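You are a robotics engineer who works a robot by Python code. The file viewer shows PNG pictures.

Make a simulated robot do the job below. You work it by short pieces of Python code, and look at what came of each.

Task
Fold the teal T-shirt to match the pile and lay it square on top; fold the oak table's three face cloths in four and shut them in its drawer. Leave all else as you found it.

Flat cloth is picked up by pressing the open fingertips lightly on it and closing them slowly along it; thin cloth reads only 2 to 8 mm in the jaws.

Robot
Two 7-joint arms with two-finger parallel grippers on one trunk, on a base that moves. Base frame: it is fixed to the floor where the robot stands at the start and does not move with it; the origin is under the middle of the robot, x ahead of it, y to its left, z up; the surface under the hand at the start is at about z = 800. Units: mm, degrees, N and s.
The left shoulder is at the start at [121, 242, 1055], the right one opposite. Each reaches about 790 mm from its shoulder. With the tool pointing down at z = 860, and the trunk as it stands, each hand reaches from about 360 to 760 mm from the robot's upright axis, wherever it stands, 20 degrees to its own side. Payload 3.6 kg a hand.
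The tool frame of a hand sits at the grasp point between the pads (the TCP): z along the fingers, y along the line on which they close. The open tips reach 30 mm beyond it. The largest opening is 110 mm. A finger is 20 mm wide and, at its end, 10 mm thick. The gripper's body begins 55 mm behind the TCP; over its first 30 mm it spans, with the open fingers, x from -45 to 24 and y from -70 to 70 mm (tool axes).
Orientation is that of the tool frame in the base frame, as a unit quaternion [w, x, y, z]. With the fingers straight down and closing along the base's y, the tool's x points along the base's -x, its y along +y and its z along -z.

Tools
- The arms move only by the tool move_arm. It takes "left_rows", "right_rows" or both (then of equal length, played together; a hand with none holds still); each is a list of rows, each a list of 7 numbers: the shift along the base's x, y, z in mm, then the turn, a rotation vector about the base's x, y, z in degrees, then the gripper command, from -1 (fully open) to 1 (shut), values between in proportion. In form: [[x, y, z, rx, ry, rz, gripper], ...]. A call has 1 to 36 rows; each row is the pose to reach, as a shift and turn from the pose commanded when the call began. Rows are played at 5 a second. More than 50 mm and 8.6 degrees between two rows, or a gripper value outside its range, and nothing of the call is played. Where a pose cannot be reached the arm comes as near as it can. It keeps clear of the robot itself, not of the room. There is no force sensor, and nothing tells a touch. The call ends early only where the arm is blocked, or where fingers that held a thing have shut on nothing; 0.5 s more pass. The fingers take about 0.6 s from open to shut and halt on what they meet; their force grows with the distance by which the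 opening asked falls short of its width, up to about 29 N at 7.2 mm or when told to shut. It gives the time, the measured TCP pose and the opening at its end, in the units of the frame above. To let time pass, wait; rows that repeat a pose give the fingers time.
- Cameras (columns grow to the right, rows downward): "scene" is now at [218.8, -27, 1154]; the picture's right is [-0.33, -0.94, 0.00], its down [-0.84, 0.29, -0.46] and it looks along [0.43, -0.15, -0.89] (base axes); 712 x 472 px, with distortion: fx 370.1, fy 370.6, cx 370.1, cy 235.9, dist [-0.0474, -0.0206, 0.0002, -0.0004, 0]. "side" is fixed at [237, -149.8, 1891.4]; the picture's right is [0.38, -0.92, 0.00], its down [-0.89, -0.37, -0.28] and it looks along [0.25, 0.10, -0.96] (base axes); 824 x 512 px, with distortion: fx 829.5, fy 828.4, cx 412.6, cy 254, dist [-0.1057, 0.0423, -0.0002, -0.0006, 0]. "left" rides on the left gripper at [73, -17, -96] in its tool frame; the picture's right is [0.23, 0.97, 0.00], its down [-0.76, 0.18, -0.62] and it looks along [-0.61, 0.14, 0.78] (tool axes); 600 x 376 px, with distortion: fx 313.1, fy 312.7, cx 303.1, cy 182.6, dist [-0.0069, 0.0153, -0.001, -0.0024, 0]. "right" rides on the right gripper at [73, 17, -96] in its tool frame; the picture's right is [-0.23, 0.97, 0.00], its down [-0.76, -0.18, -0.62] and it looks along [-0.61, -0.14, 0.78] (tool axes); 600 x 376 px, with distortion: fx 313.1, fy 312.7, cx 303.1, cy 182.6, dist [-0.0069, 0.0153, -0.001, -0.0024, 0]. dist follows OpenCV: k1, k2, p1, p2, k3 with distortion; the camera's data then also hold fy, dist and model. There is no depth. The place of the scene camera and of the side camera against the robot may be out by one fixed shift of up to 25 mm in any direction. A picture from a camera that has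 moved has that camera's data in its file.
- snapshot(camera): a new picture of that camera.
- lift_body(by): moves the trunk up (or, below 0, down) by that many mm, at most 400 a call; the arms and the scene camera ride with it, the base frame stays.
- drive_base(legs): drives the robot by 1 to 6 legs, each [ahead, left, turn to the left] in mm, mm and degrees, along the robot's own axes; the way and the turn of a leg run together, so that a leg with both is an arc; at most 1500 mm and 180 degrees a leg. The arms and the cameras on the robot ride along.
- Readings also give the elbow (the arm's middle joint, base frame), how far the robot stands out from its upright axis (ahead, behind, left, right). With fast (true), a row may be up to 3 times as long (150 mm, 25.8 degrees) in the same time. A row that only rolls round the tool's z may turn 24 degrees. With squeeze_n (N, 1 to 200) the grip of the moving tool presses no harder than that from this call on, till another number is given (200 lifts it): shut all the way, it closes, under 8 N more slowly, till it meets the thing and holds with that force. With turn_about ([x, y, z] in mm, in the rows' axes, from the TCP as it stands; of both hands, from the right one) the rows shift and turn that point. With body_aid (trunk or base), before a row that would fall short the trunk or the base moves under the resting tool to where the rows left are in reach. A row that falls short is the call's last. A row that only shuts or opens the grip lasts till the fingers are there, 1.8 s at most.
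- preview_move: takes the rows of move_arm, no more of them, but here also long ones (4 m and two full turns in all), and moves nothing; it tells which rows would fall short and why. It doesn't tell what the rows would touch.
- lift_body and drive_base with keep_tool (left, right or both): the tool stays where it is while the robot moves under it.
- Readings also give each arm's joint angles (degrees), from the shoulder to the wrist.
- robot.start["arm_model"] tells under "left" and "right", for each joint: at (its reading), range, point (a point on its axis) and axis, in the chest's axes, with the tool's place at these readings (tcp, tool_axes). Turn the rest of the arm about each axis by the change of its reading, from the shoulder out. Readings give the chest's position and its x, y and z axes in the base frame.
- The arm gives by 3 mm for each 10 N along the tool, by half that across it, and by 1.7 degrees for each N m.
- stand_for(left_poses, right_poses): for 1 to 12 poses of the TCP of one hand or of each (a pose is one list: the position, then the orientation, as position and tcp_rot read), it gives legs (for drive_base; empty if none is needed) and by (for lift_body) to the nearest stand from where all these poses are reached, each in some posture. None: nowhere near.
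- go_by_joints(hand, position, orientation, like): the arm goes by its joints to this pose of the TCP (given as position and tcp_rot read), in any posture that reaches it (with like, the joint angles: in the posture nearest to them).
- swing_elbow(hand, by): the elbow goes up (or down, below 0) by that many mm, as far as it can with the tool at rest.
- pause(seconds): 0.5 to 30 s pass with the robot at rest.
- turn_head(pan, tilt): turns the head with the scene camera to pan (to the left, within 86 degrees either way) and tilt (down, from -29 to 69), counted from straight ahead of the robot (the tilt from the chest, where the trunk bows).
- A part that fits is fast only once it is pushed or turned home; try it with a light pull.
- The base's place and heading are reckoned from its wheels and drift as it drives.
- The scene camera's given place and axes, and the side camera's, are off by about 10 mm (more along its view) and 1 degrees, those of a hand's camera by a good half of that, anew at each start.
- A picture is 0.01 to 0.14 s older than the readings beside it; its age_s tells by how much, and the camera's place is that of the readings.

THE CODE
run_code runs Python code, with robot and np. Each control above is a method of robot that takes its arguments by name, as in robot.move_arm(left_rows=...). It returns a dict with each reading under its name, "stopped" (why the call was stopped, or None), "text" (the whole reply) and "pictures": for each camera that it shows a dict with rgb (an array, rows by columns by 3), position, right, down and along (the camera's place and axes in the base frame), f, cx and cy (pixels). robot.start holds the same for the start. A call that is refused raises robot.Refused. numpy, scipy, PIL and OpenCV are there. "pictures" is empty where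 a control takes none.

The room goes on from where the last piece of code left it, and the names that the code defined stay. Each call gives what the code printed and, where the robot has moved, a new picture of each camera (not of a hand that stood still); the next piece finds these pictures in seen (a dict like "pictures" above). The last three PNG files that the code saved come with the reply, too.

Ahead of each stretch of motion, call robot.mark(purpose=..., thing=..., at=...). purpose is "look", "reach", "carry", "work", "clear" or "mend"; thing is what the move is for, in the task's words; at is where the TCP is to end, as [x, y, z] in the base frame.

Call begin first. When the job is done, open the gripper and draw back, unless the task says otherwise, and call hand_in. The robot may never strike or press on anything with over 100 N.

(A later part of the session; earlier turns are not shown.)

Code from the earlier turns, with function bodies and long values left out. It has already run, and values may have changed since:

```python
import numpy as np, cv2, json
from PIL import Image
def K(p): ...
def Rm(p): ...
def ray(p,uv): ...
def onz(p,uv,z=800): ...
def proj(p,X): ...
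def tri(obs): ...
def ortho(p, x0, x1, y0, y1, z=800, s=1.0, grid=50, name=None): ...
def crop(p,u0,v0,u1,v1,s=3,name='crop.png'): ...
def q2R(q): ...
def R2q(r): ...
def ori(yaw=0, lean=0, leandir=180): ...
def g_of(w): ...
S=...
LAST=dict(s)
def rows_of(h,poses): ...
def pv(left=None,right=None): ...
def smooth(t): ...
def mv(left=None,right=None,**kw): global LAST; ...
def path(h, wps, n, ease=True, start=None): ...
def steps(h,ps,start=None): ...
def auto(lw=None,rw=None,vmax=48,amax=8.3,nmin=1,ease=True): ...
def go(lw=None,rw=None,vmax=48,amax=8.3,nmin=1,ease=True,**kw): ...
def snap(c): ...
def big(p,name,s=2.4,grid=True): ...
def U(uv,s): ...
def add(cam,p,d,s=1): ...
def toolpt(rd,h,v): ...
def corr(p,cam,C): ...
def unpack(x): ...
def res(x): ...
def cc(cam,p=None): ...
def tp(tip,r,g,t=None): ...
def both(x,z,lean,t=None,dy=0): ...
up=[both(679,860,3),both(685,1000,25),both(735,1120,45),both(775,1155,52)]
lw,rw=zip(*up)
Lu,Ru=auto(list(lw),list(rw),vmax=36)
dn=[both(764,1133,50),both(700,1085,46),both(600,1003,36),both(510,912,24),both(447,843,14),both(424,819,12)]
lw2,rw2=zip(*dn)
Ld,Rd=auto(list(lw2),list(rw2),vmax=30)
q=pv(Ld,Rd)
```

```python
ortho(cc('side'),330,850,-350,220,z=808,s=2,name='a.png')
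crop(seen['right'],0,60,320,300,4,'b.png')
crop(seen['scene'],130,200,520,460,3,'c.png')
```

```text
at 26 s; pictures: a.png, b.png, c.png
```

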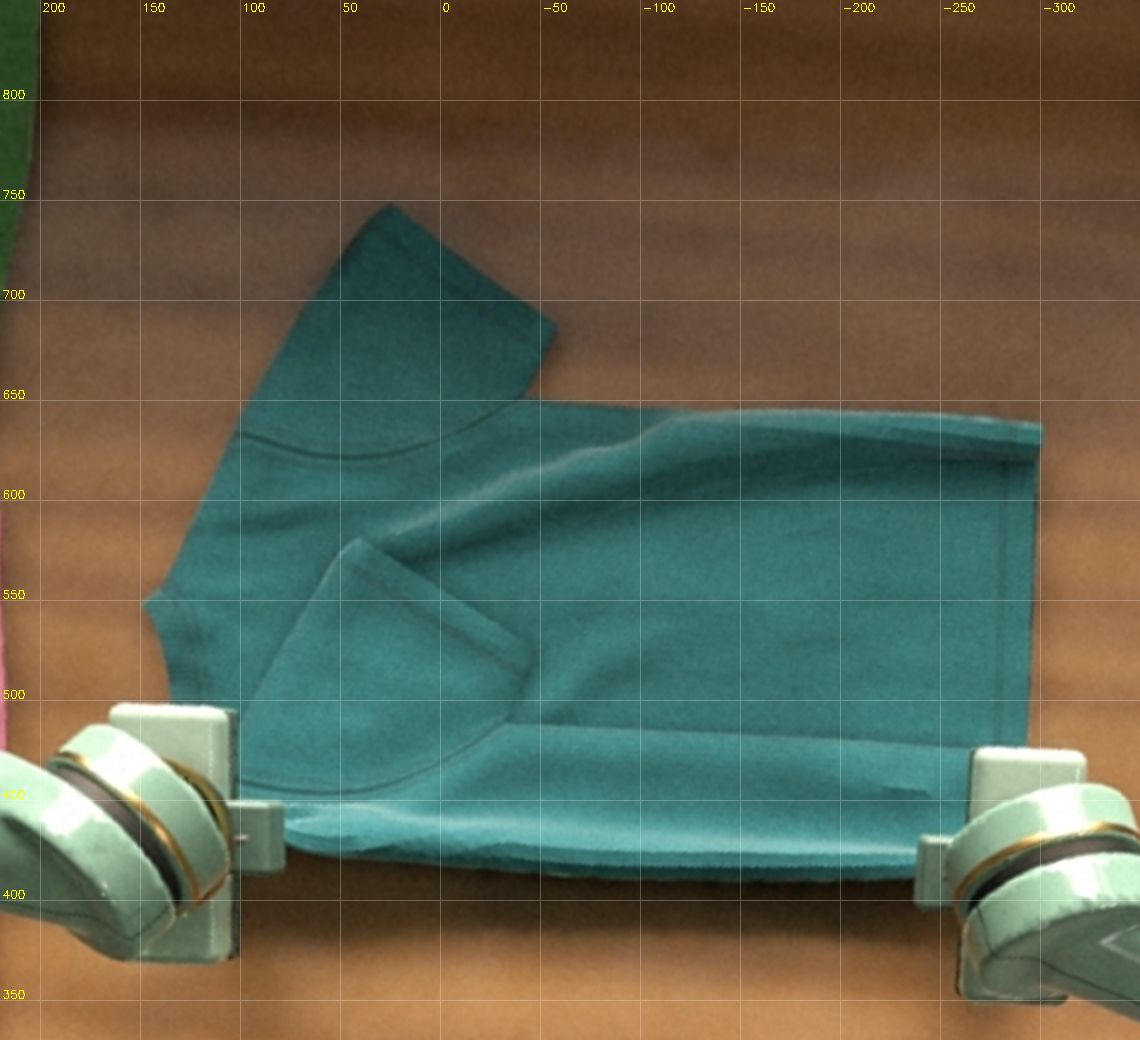

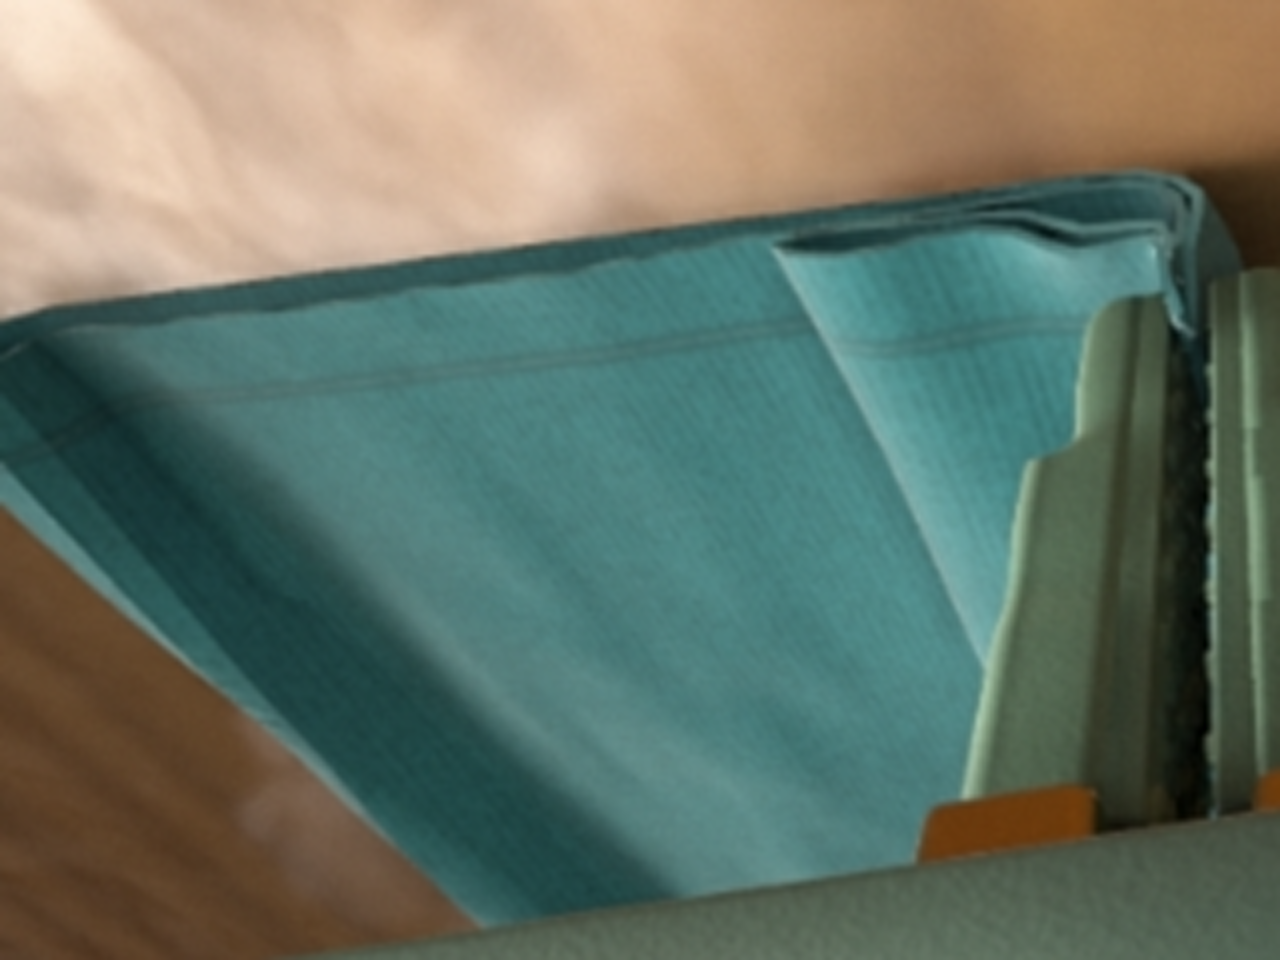

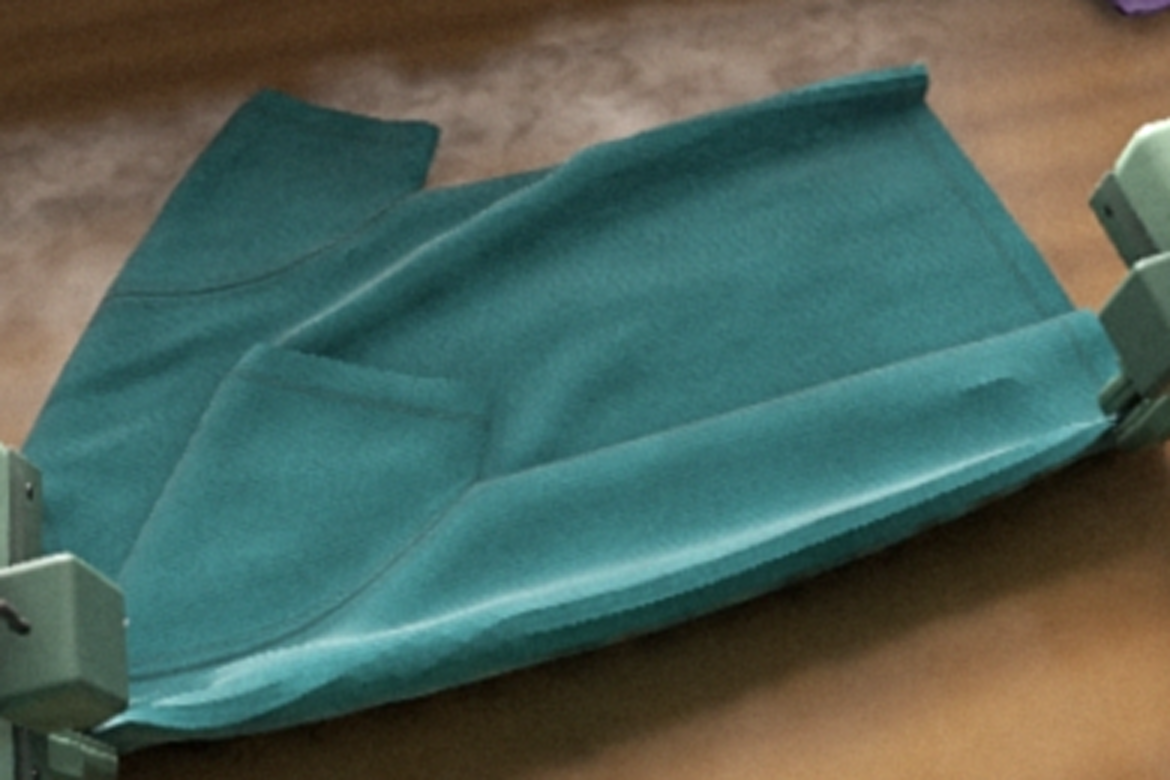

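```python
g24=g_of(24); g40=g_of(42)
robot.mark(purpose="clear",thing="teal T-shirt",at=[430,103,880])
r=mv([(S['left']['p'],S['left']['r'],g24)],[(S['right']['p'],S['right']['r'],g24)])
lw=[tp([430,103,865],ori(-92,8),g24),tp([560,60,880],ori(-108,0),g40),tp([706,-8,850],ori(-126,0),g40)]
rw=[tp([414,-274,860],ori(88,8),g24),tp([520,-276,875],ori(88,0),g40),tp([625,-278,850],ori(88,0),g40)]
L,Rr=auto(lw,rw); q=pv(L,Rr)
if 'every row' in q['text']:
    robot.mark(purpose="reach",thing="teal T-shirt (far sleeve and hem corner)",at=list(L[-1][0]))
    r=mv(L,Rr)
```

```text
left cmd [425.8 103.  851.3] err [-0.4 -0.2  0.8] rot err [-0.3  0.1  0. ] w 23.8 q [100.9, 34.2, -88.2, 131.8, 111.7, -114.2, 42.6]
right cmd [ 409.8 -274.   845.3] err [-0.5  0.2  1.1] rot err [ 0.  -0.1  0. ] w 24.1 q [60.0, 67.0, -44.4, 142.1, 112.1, -122.7, 19.2]
t 27.1 stopped None chest [102.2, -0.3, 1060.9]
left hand would fall short: row 11, 12 (row 11: the arm is stretched; short by 17.0 mm and 2.0 degrees; the last pose is in reach with the trunk moved by -100.0 mm; with body_aid the robot looks for a place from which the rows are in reach)
at 27 s; pictures: scene, right, left, side
```

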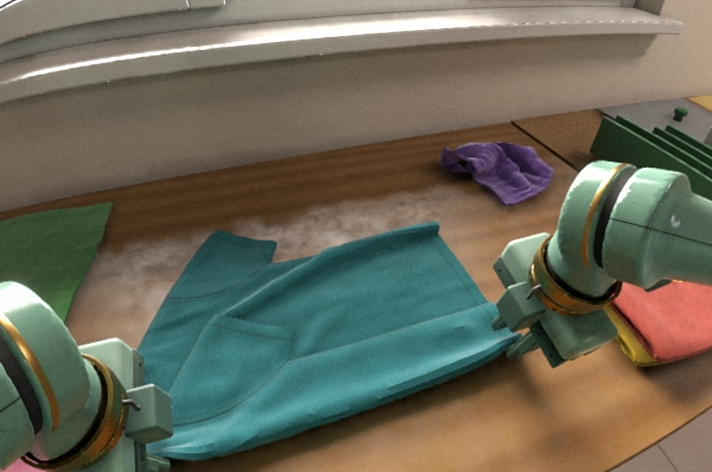

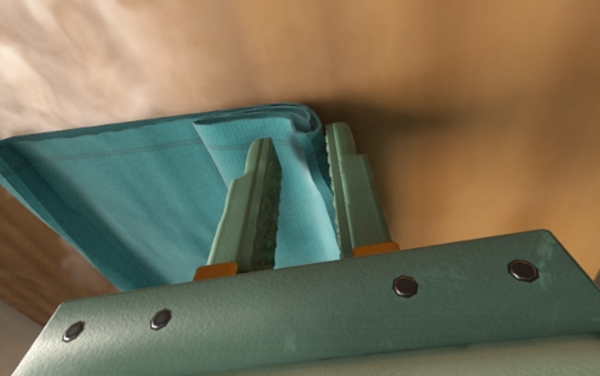

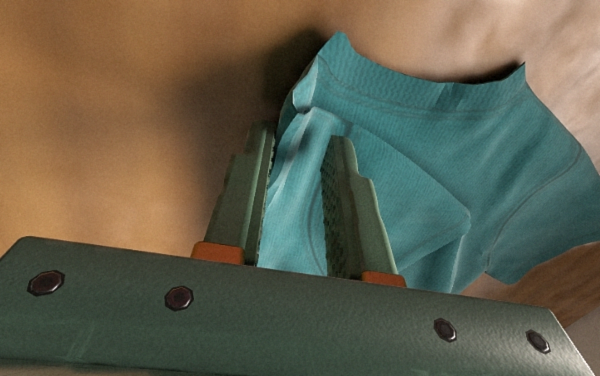

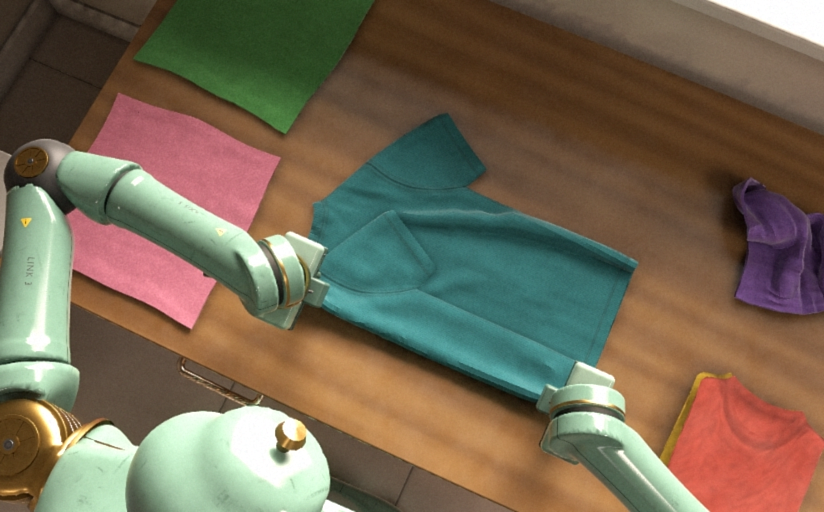

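```python
def sync(r):
    global LAST
    LAST=r
    for h in('left','right'):
        S[h]['p']=np.array(r[h+'_position'],float); S[h]['r']=q2R(r[h+'_tcp_rot'])
    print('base',r['robot x, y, heading'],'L',r['left_position'],'R',r['right_position'],'chest',r['chest position'],'stopped',r['stopped'])
lw=[tp([430,103,865],ori(-92,8),g24),tp([550,85,880],ori(-108,0),g40),tp([681,62,850],ori(-126,0),g40)]
rw=[tp([414,-274,860],ori(88,8),g24),tp([505,-245,875],ori(88,0),g40),tp([600,-208,850],ori(88,0),g40)]
L,Rr=auto(lw,rw); q=pv(L,Rr)
if 'every row' in q['text']:
    robot.mark(purpose="reach",thing="teal T-shirt (far sleeve and hem corner)",at=[706,-8,880])
    r=mv(L,Rr)
    r=robot.drive_base(legs=[[25,-70,0]]); sync(r)
```

```text
every row is in reach
left cmd [681.  62. 880.] err [-0.8  0.1 -0.3] rot err [-0.2  0.3 -0.1] w 42.2 q [100.6, -1.6, -66.4, 36.9, 110.5, -123.4, -47.7]
right cmd [ 600. -208.  880.] err [-0.8 -0.3  0.6] rot err [ 0.2 -0.1 -0.2] w 41.1 q [89.8, 33.2, -61.2, 86.0, 126.4, -137.7, 11.3]
t 29.8 stopped None chest [102.5, -0.4, 1060.8]
base [22.9, -73.3, -0.0] L [705.8, -10.2, 879.7] R [624.1, -279.8, 880.7] chest [127.7, -71.0, 1060.5] stopped None
at 31 s; pictures: scene, right, left, side
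```

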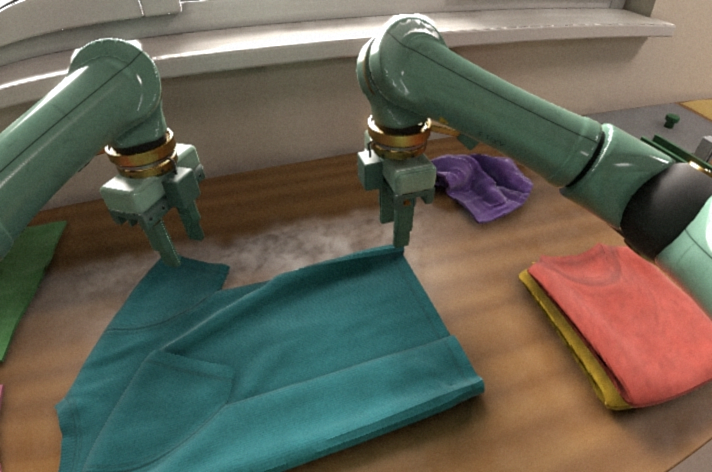

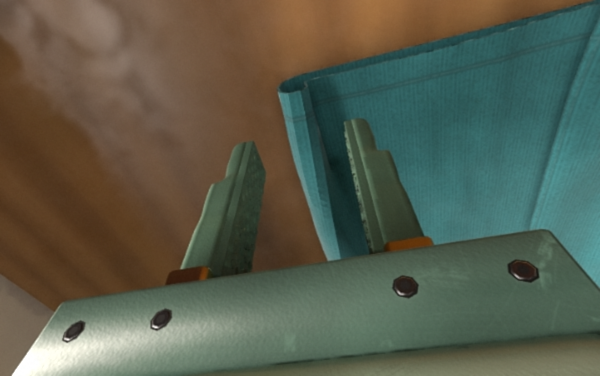

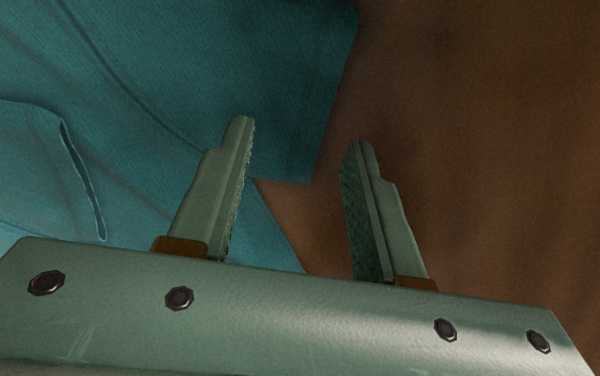

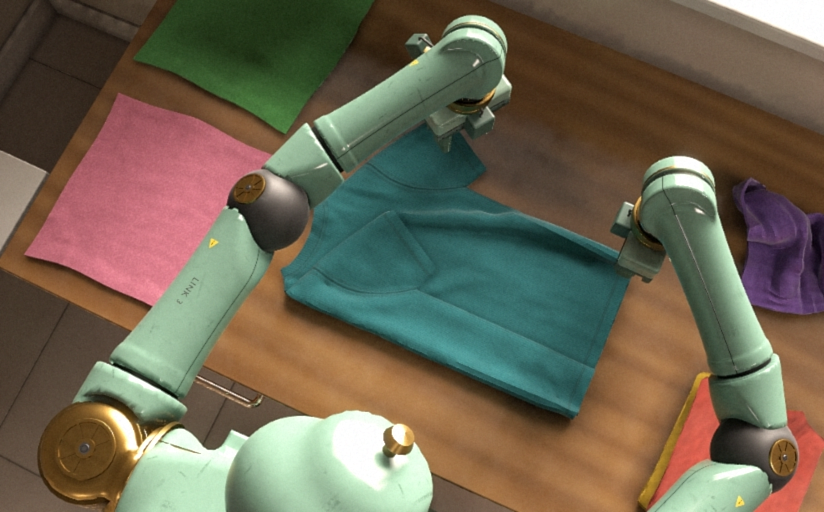

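```python
P3=dict(seen)
ortho(cc('side'),330,800,-350,220,z=808,s=2,name='a.png')
crop(seen['right'],230,40,400,200,6,'b.png')
a=ortho(cc('left'),600,800,-100,100,z=810,s=3)
b=ortho(cc('right'),530,730,-380,-180,z=808,s=3)
Image.fromarray((255*(np.hstack([a,b])/255.)**.7).astype(np.uint8)).save('c.png')
print(tri([(cc('right'),(279,92)),(cc('side',snap('side')),(637,264))]))
```

```text
(array([ 629.519, -298.748,  823.859]), array([1.3, 1.3]))
at 31 s; pictures: a.png, b.png, c.png
```

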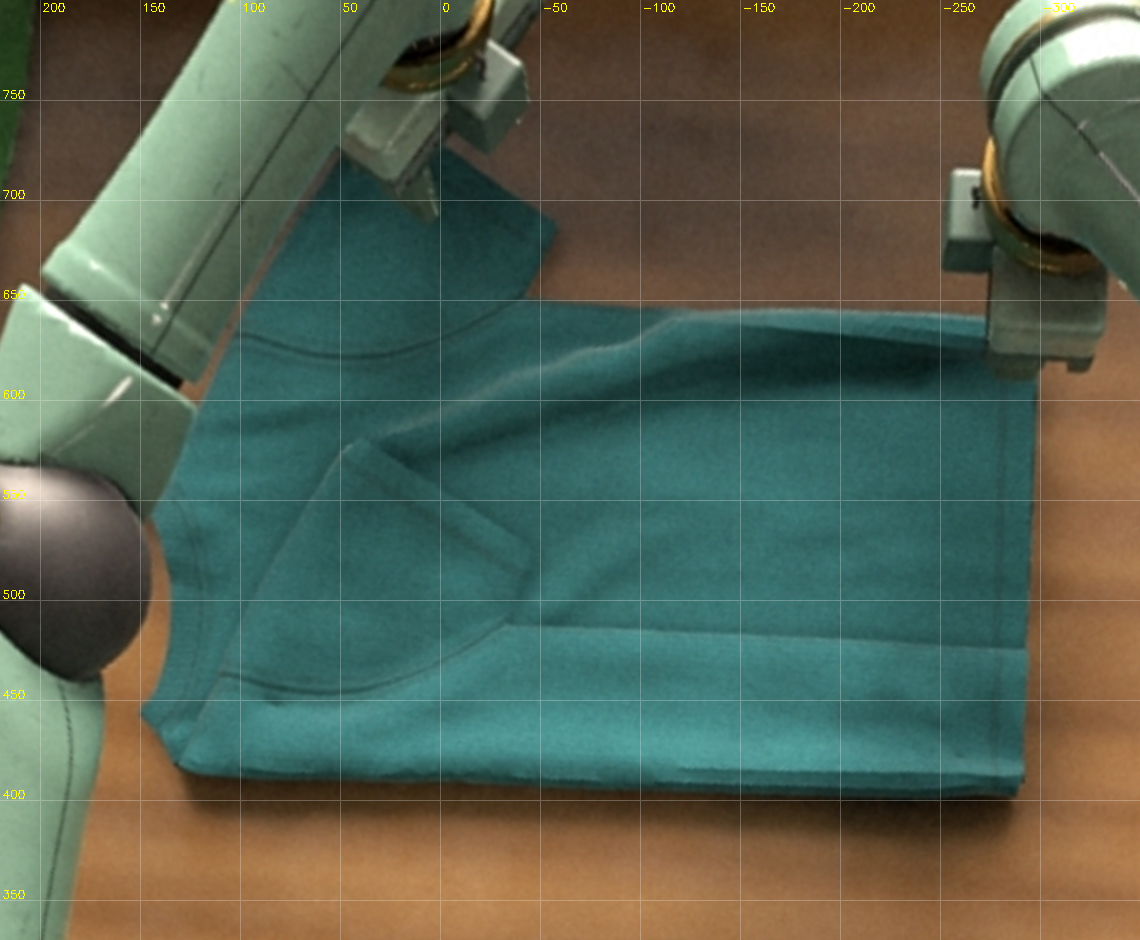

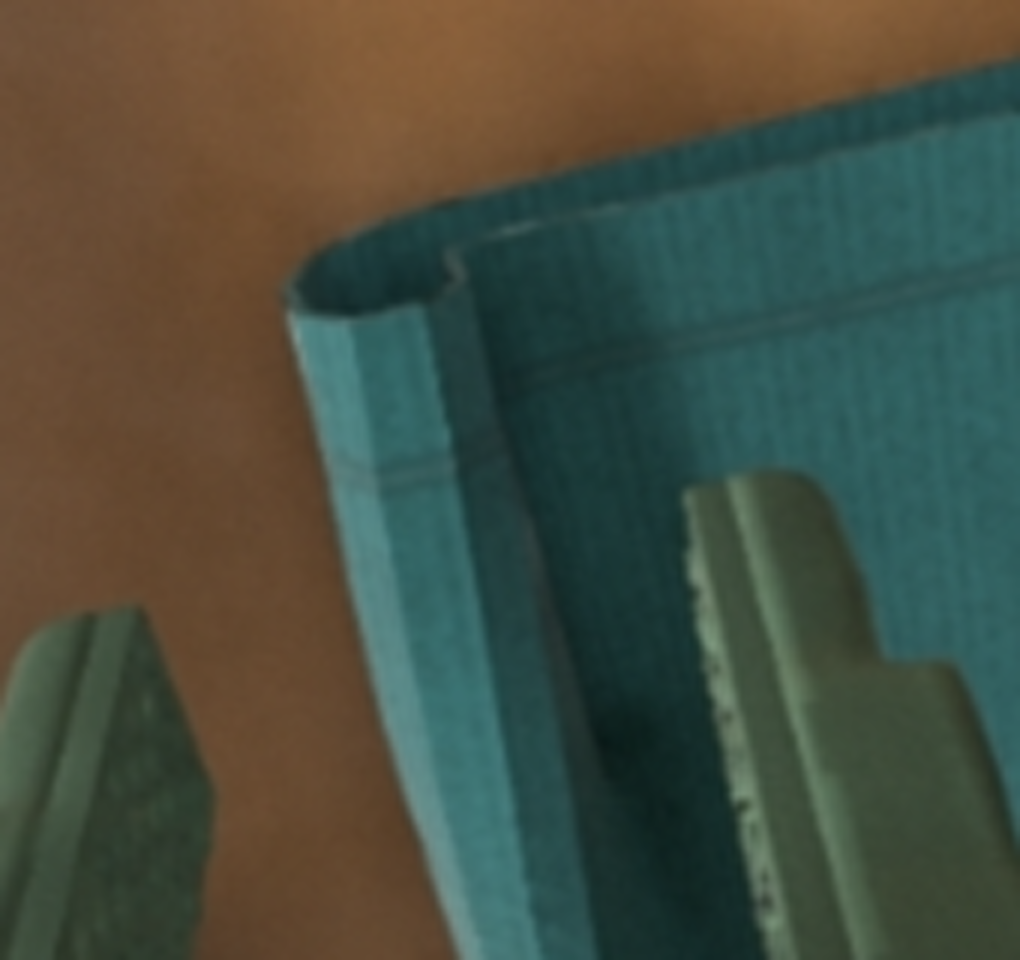

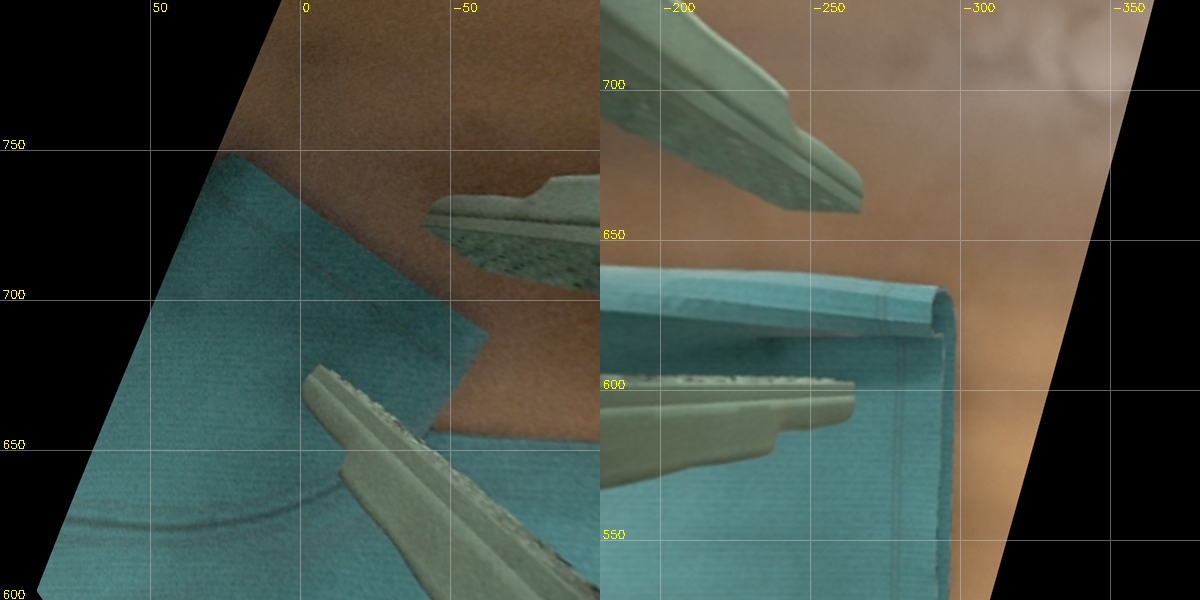

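```python
def pinch(lp=None,rp=None,w0=36):
    ws=list(np.arange(w0-7,9,-7))+[0]
    f=lambda h:[(S[h]['p'],S[h]['r'],g_of(w)) for w in ws]
    return mv(f('left') if lp else None,f('right') if rp else None)
g36=g_of(36)
robot.mark(purpose="reach",thing="teal T-shirt (far sleeve and hem corner)",at=[707,-11,836])
oL=ori(-126.5); oR=ori(88)
r=go([([707,-11,848],oL,g36,.55),([707,-11,836],oL,g36,1)],[([626,-280,843],oR,g36,.55),([626,-280,830],oR,g36,1)],nmin=4)
eL=r['left_position'][2]-836; eR=r['right_position'][2]-830
if 1.2<eL<6 and 1.2<eR<6: r=pinch(1,1,36)
```

```text
left cmd [707. -11. 836.] err [-0.3  0.4  2.4] rot err [-0.1  0.1 -0.1] w 36.0 q [96.8, -2.3, -67.0, 35.1, 104.7, -117.0, -52.9]
right cmd [ 626. -280.  830.] err [-0.6  0.2  2.4] rot err [0.  0.2 0.2] w 36.0 q [82.9, 31.9, -59.0, 84.7, 117.0, -133.1, 5.3]
t 32.4 stopped None chest [126.8, -70.8, 1061.1]
left cmd [707. -11. 836.] err [-0.4  0.5  2.7] rot err [ 0.4 -0.2  0.2] w 5.1 q [96.8, -2.2, -67.2, 35.7, 104.5, -117.1, -52.1]
right cmd [ 626. -280.  830.] err [-0.3  0.8  2.5] rot err [-0.2  0.   0.2] w 4.8 q [82.9, 31.8, -58.9, 84.8, 116.8, -133.0, 5.1]
t 43.3 stopped None chest [126.7, -70.5, 1060.9]
at 43 s; pictures: scene, right, left, side
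```

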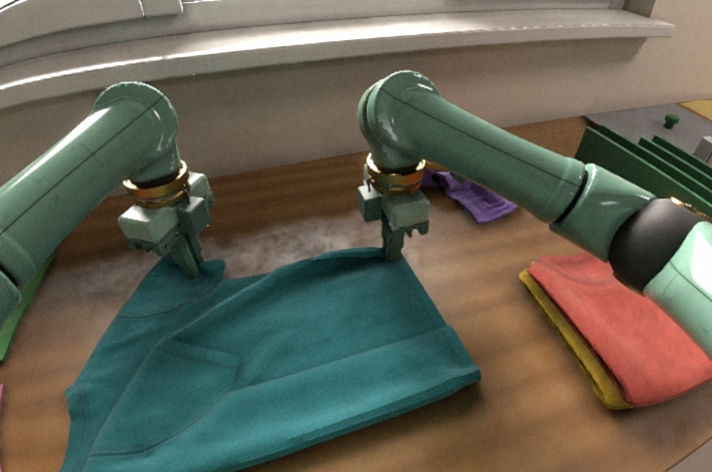

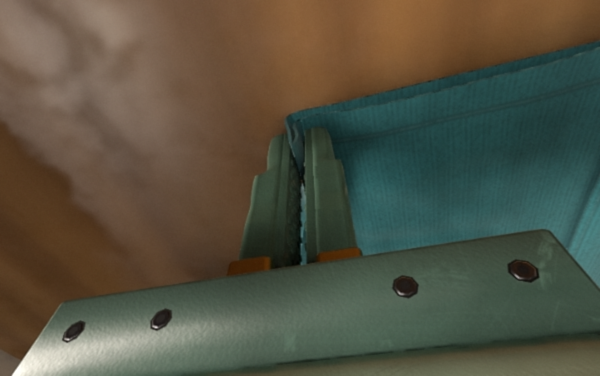

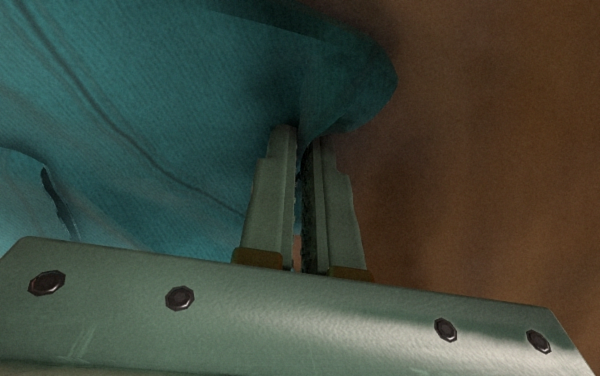

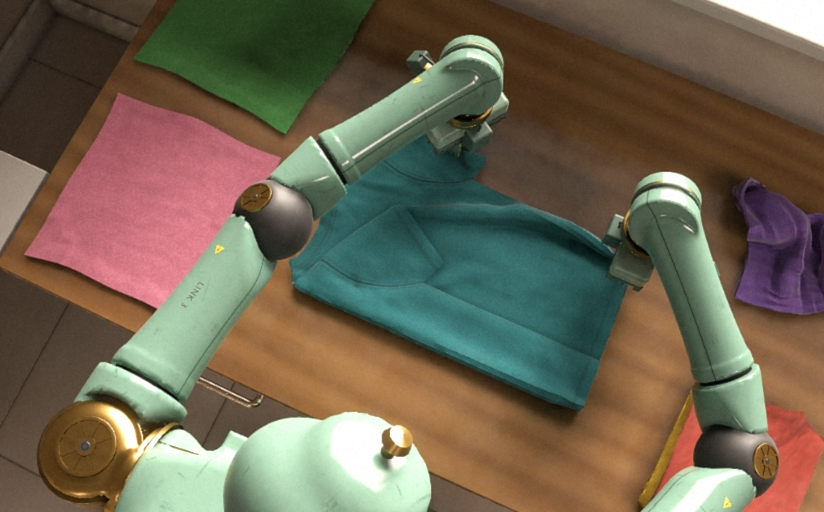

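```python
ortho(cc('side'),330,800,-350,220,z=808,s=2,name='a.png')
crop(seen['left'],200,0,440,220,4,'b.png')
```

```text
at 43 s; pictures: a.png, b.png
```

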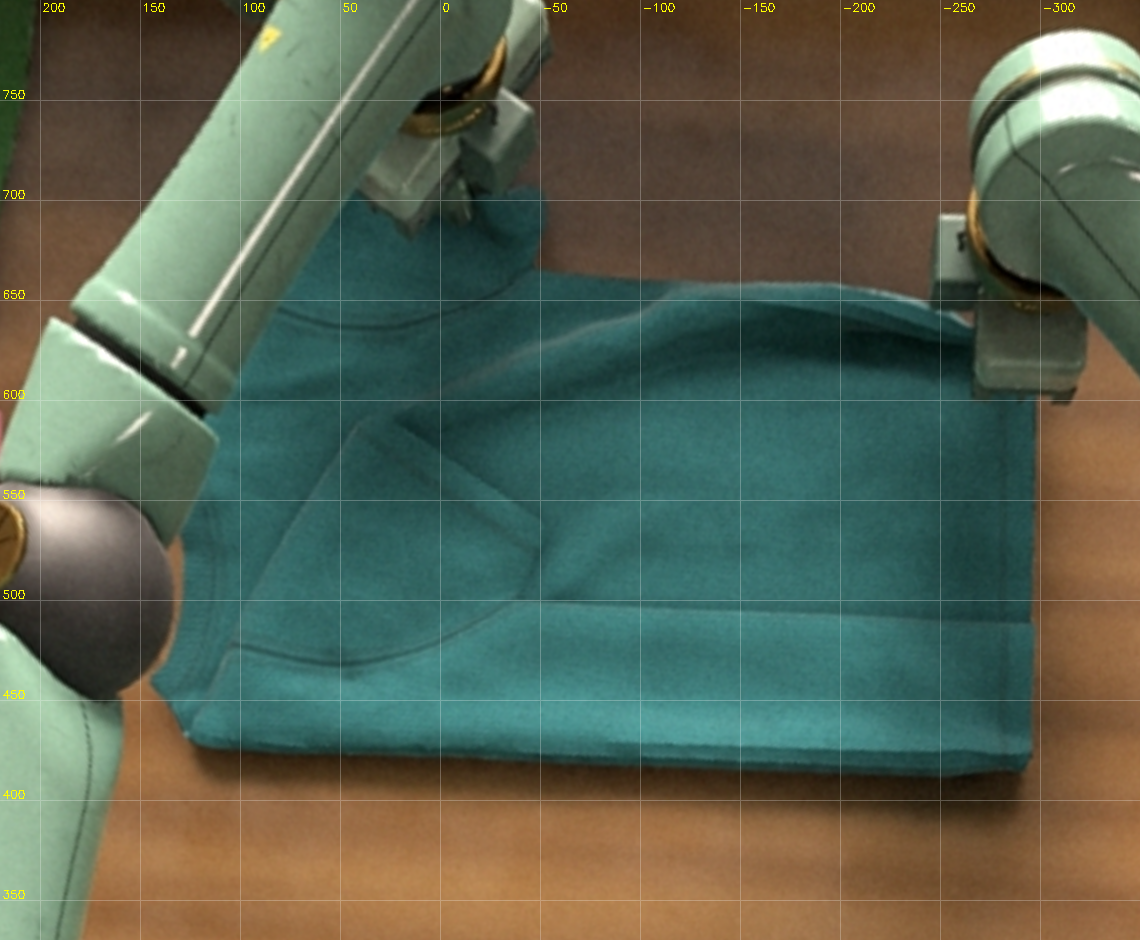

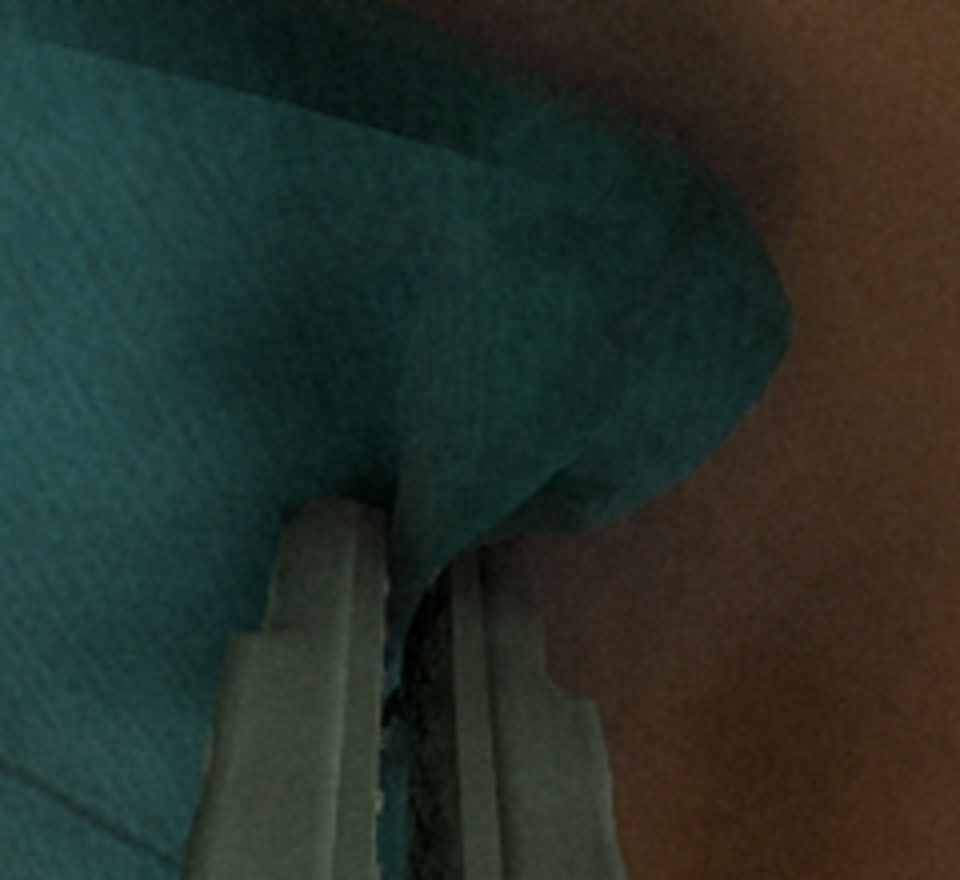

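```python
lw=[tp([695,-10,850],ori(-120,6,170),1,.2),tp([650,-9,888],ori(-103,14,175),1,.4),tp([590,-7,895],ori(-86,22,188),1,.6),tp([530,-4,868],ori(-67,28,204),1,.8),tp([499,-3,830],ori(-58,30,212),1,1)]
rw=[tp([622,-280,818],ori(88,7),1,.2),tp([606,-279,833],ori(88,16),1,.4),tp([586,-279,838],ori(88,25),1,.6),tp([567,-278,832],ori(88,32),1,.8),tp([556,-278,822],ori(88,35),1,1)]
L,Rr=auto(lw,rw,vmax=28); print(len(L)); q=pv(L,Rr)
if 'every row' in q['text']:
    robot.mark(purpose="work",thing="teal T-shirt (fold the second side)",at=list(L[-1][0]))
    r=mv(L,Rr)
```

```text
16
every row is in reach
left cmd [486.3 -10.9 856. ] err [-0.3  0.9  0.6] rot err [ 0.1 -0.2 -0.1] w 3.4 q [115.4, 13.2, -104.7, 120.7, 112.8, -120.8, 91.0]
right cmd [ 538.8 -278.   846.6] err [-0.3  0.3  0.2] rot err [-0.3  0.3  0. ] w 2.7 q [63.9, 48.6, -53.4, 133.6, 78.5, -119.2, 17.3]
t 47.0 stopped None chest [127.5, -70.7, 1060.7]
at 47 s; pictures: scene, right, left, side
```

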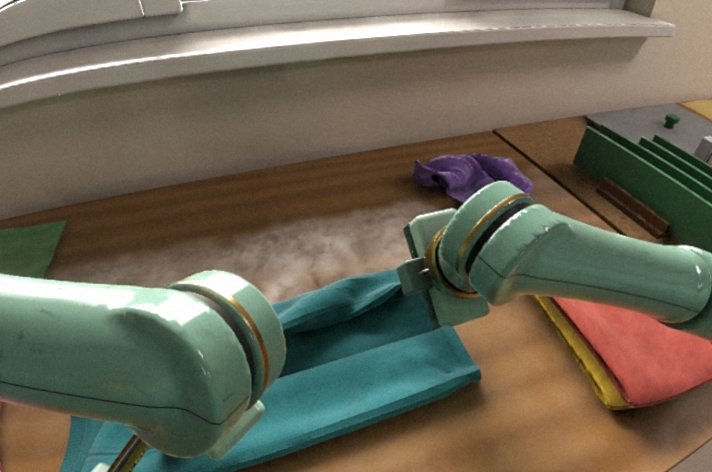

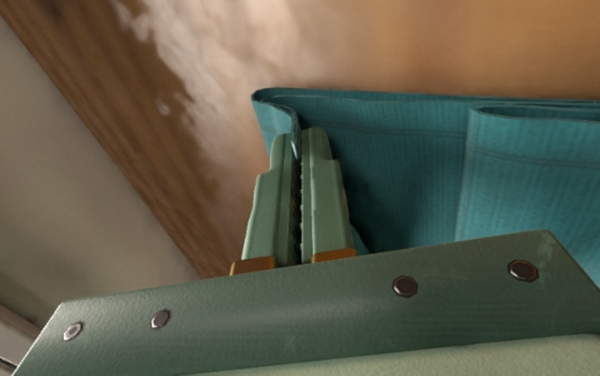

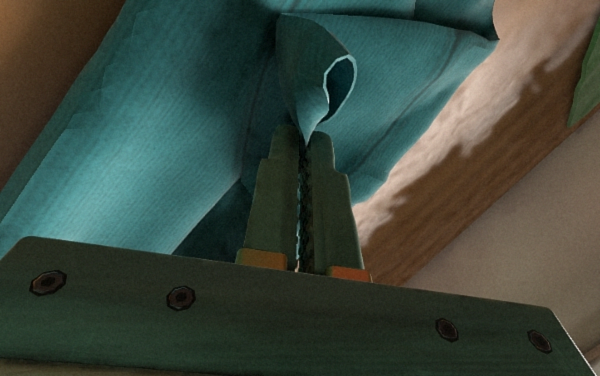

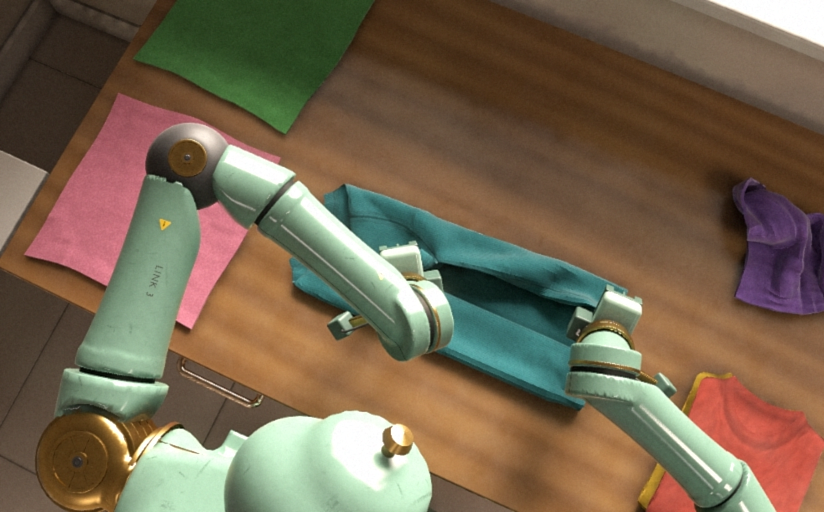

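```python
ortho(cc('side'),330,700,-350,220,z=815,s=2,name='a.png')
crop(seen['right'],220,60,560,260,4,'b.png')
crop(seen['scene'],250,240,520,430,4,'c.png')
```

```text
at 47 s; pictures: a.png, b.png, c.png
```

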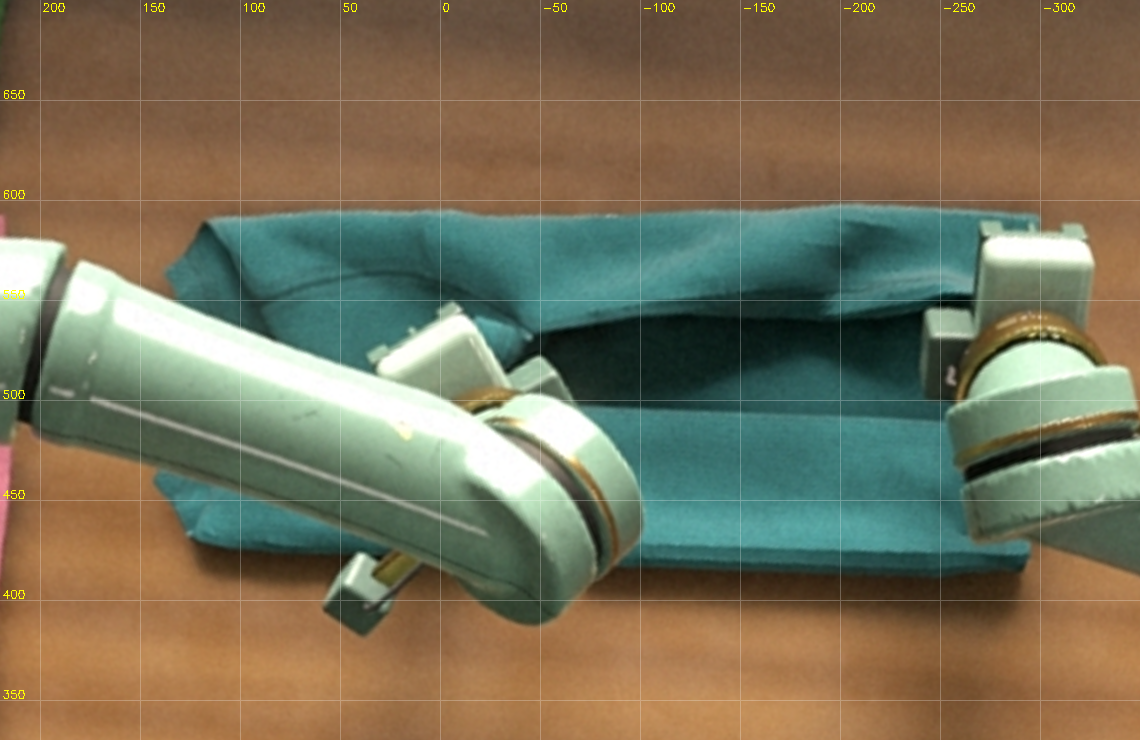

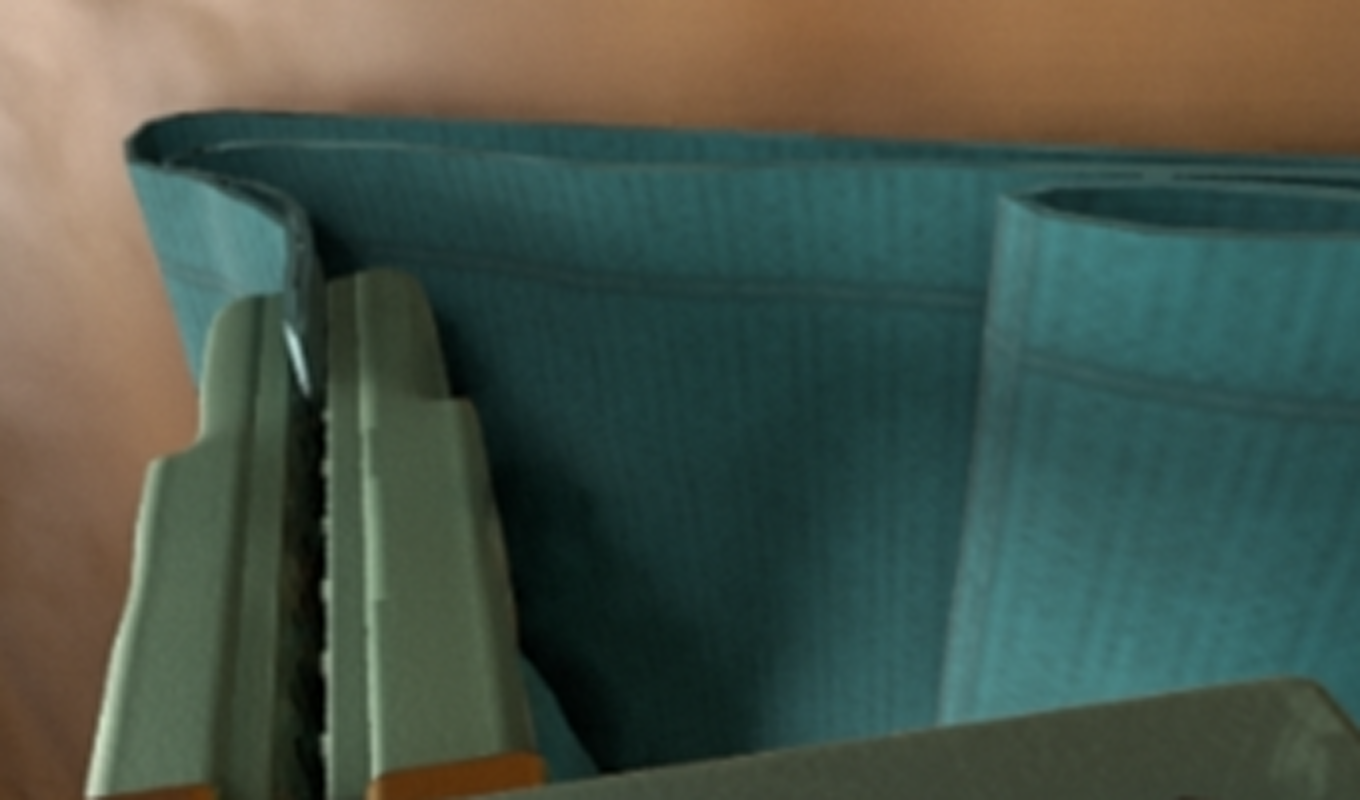

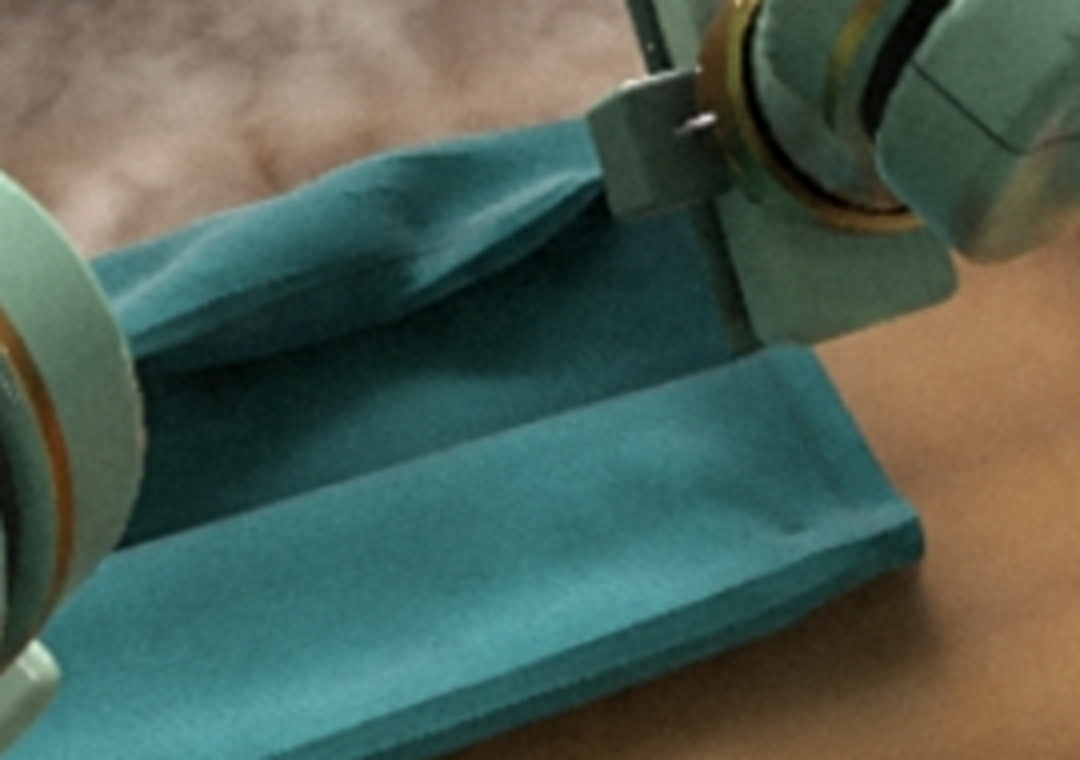

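```python
robot.mark(purpose="work",thing="teal T-shirt (set the second side down)",at=[525,-278,843])
r=go([tp([501,-1,824],ori(-58,32,212),1)],[tp([543,-279,820],ori(88,38),1)],nmin=3)
robot.mark(purpose="clear",thing="teal T-shirt",at=[470,-20,925])
g22=g_of(22)
r=mv([(S['left']['p'],S['left']['r'],g22)],[(S['right']['p'],S['right']['r'],g22)])
lw=[tp([482,-13,840],ori(-58,30,212),g22),tp([478,-20,895],ori(-70,10,212),g36)]
rw=[tp([522,-279,833],ori(88,35),g22),tp([490,-285,880],ori(70,12),g36)]
L,Rr=auto(lw,rw,vmax=35); q=pv(L,Rr)
if 'every row' in q['text']: r=mv(L,Rr)
ortho(cc('side',snap('side')),330,700,-350,220,z=815,s=2,name='a.png')
```

```text
left cmd [487.5  -9.4 849.4] err [-0.3  0.7  0.5] rot err [ 0.3 -0.  -0.1] w 3.4 q [115.4, 12.3, -106.4, 120.8, 111.5, -121.5, 92.5]
right cmd [ 524.5 -279.   843.6] err [0.2 0.5 1. ] rot err [ 0.1 -0.1  0.1] w 2.7 q [60.0, 50.0, -52.6, 138.0, 73.0, -118.5, 18.3]
t 48.1 stopped None chest [127.8, -70.8, 1060.2]
left cmd [487.5  -9.4 849.4] err [-0.3  0.1  0.6] rot err [ 0.2  0.1 -0.2] w 22.4 q [115.4, 12.2, -106.4, 120.7, 111.6, -121.4, 92.5]
right cmd [ 524.5 -279.   843.6] err [-0.5  0.9  0.3] rot err [0.1 0.1 0.1] w 21.8 q [60.0, 49.9, -52.7, 138.1, 73.0, -118.5, 18.4]
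t 48.7 stopped None chest [127.7, -70.8, 1060.2]
every row is in reach
left cmd [473.6 -22.8 924.5] err [-0.4  0.4  0.6] rot err [ 0.1 -0.  -0.1] w 36.7 q [116.0, 20.0, -88.5, 115.7, 132.4, -119.0, 65.9]
right cmd [ 483.8 -285.   909.3] err [-0.1  0.5 -0. ] rot err [-0.2  0.1 -0.1] w 36.7 q [88.9, 51.8, -60.9, 131.1, 129.0, -133.7, 52.6]
t 51.3 stopped None chest [127.7, -70.8, 1060.3]
at 51 s; pictures: scene, right, left, side, a.png
```

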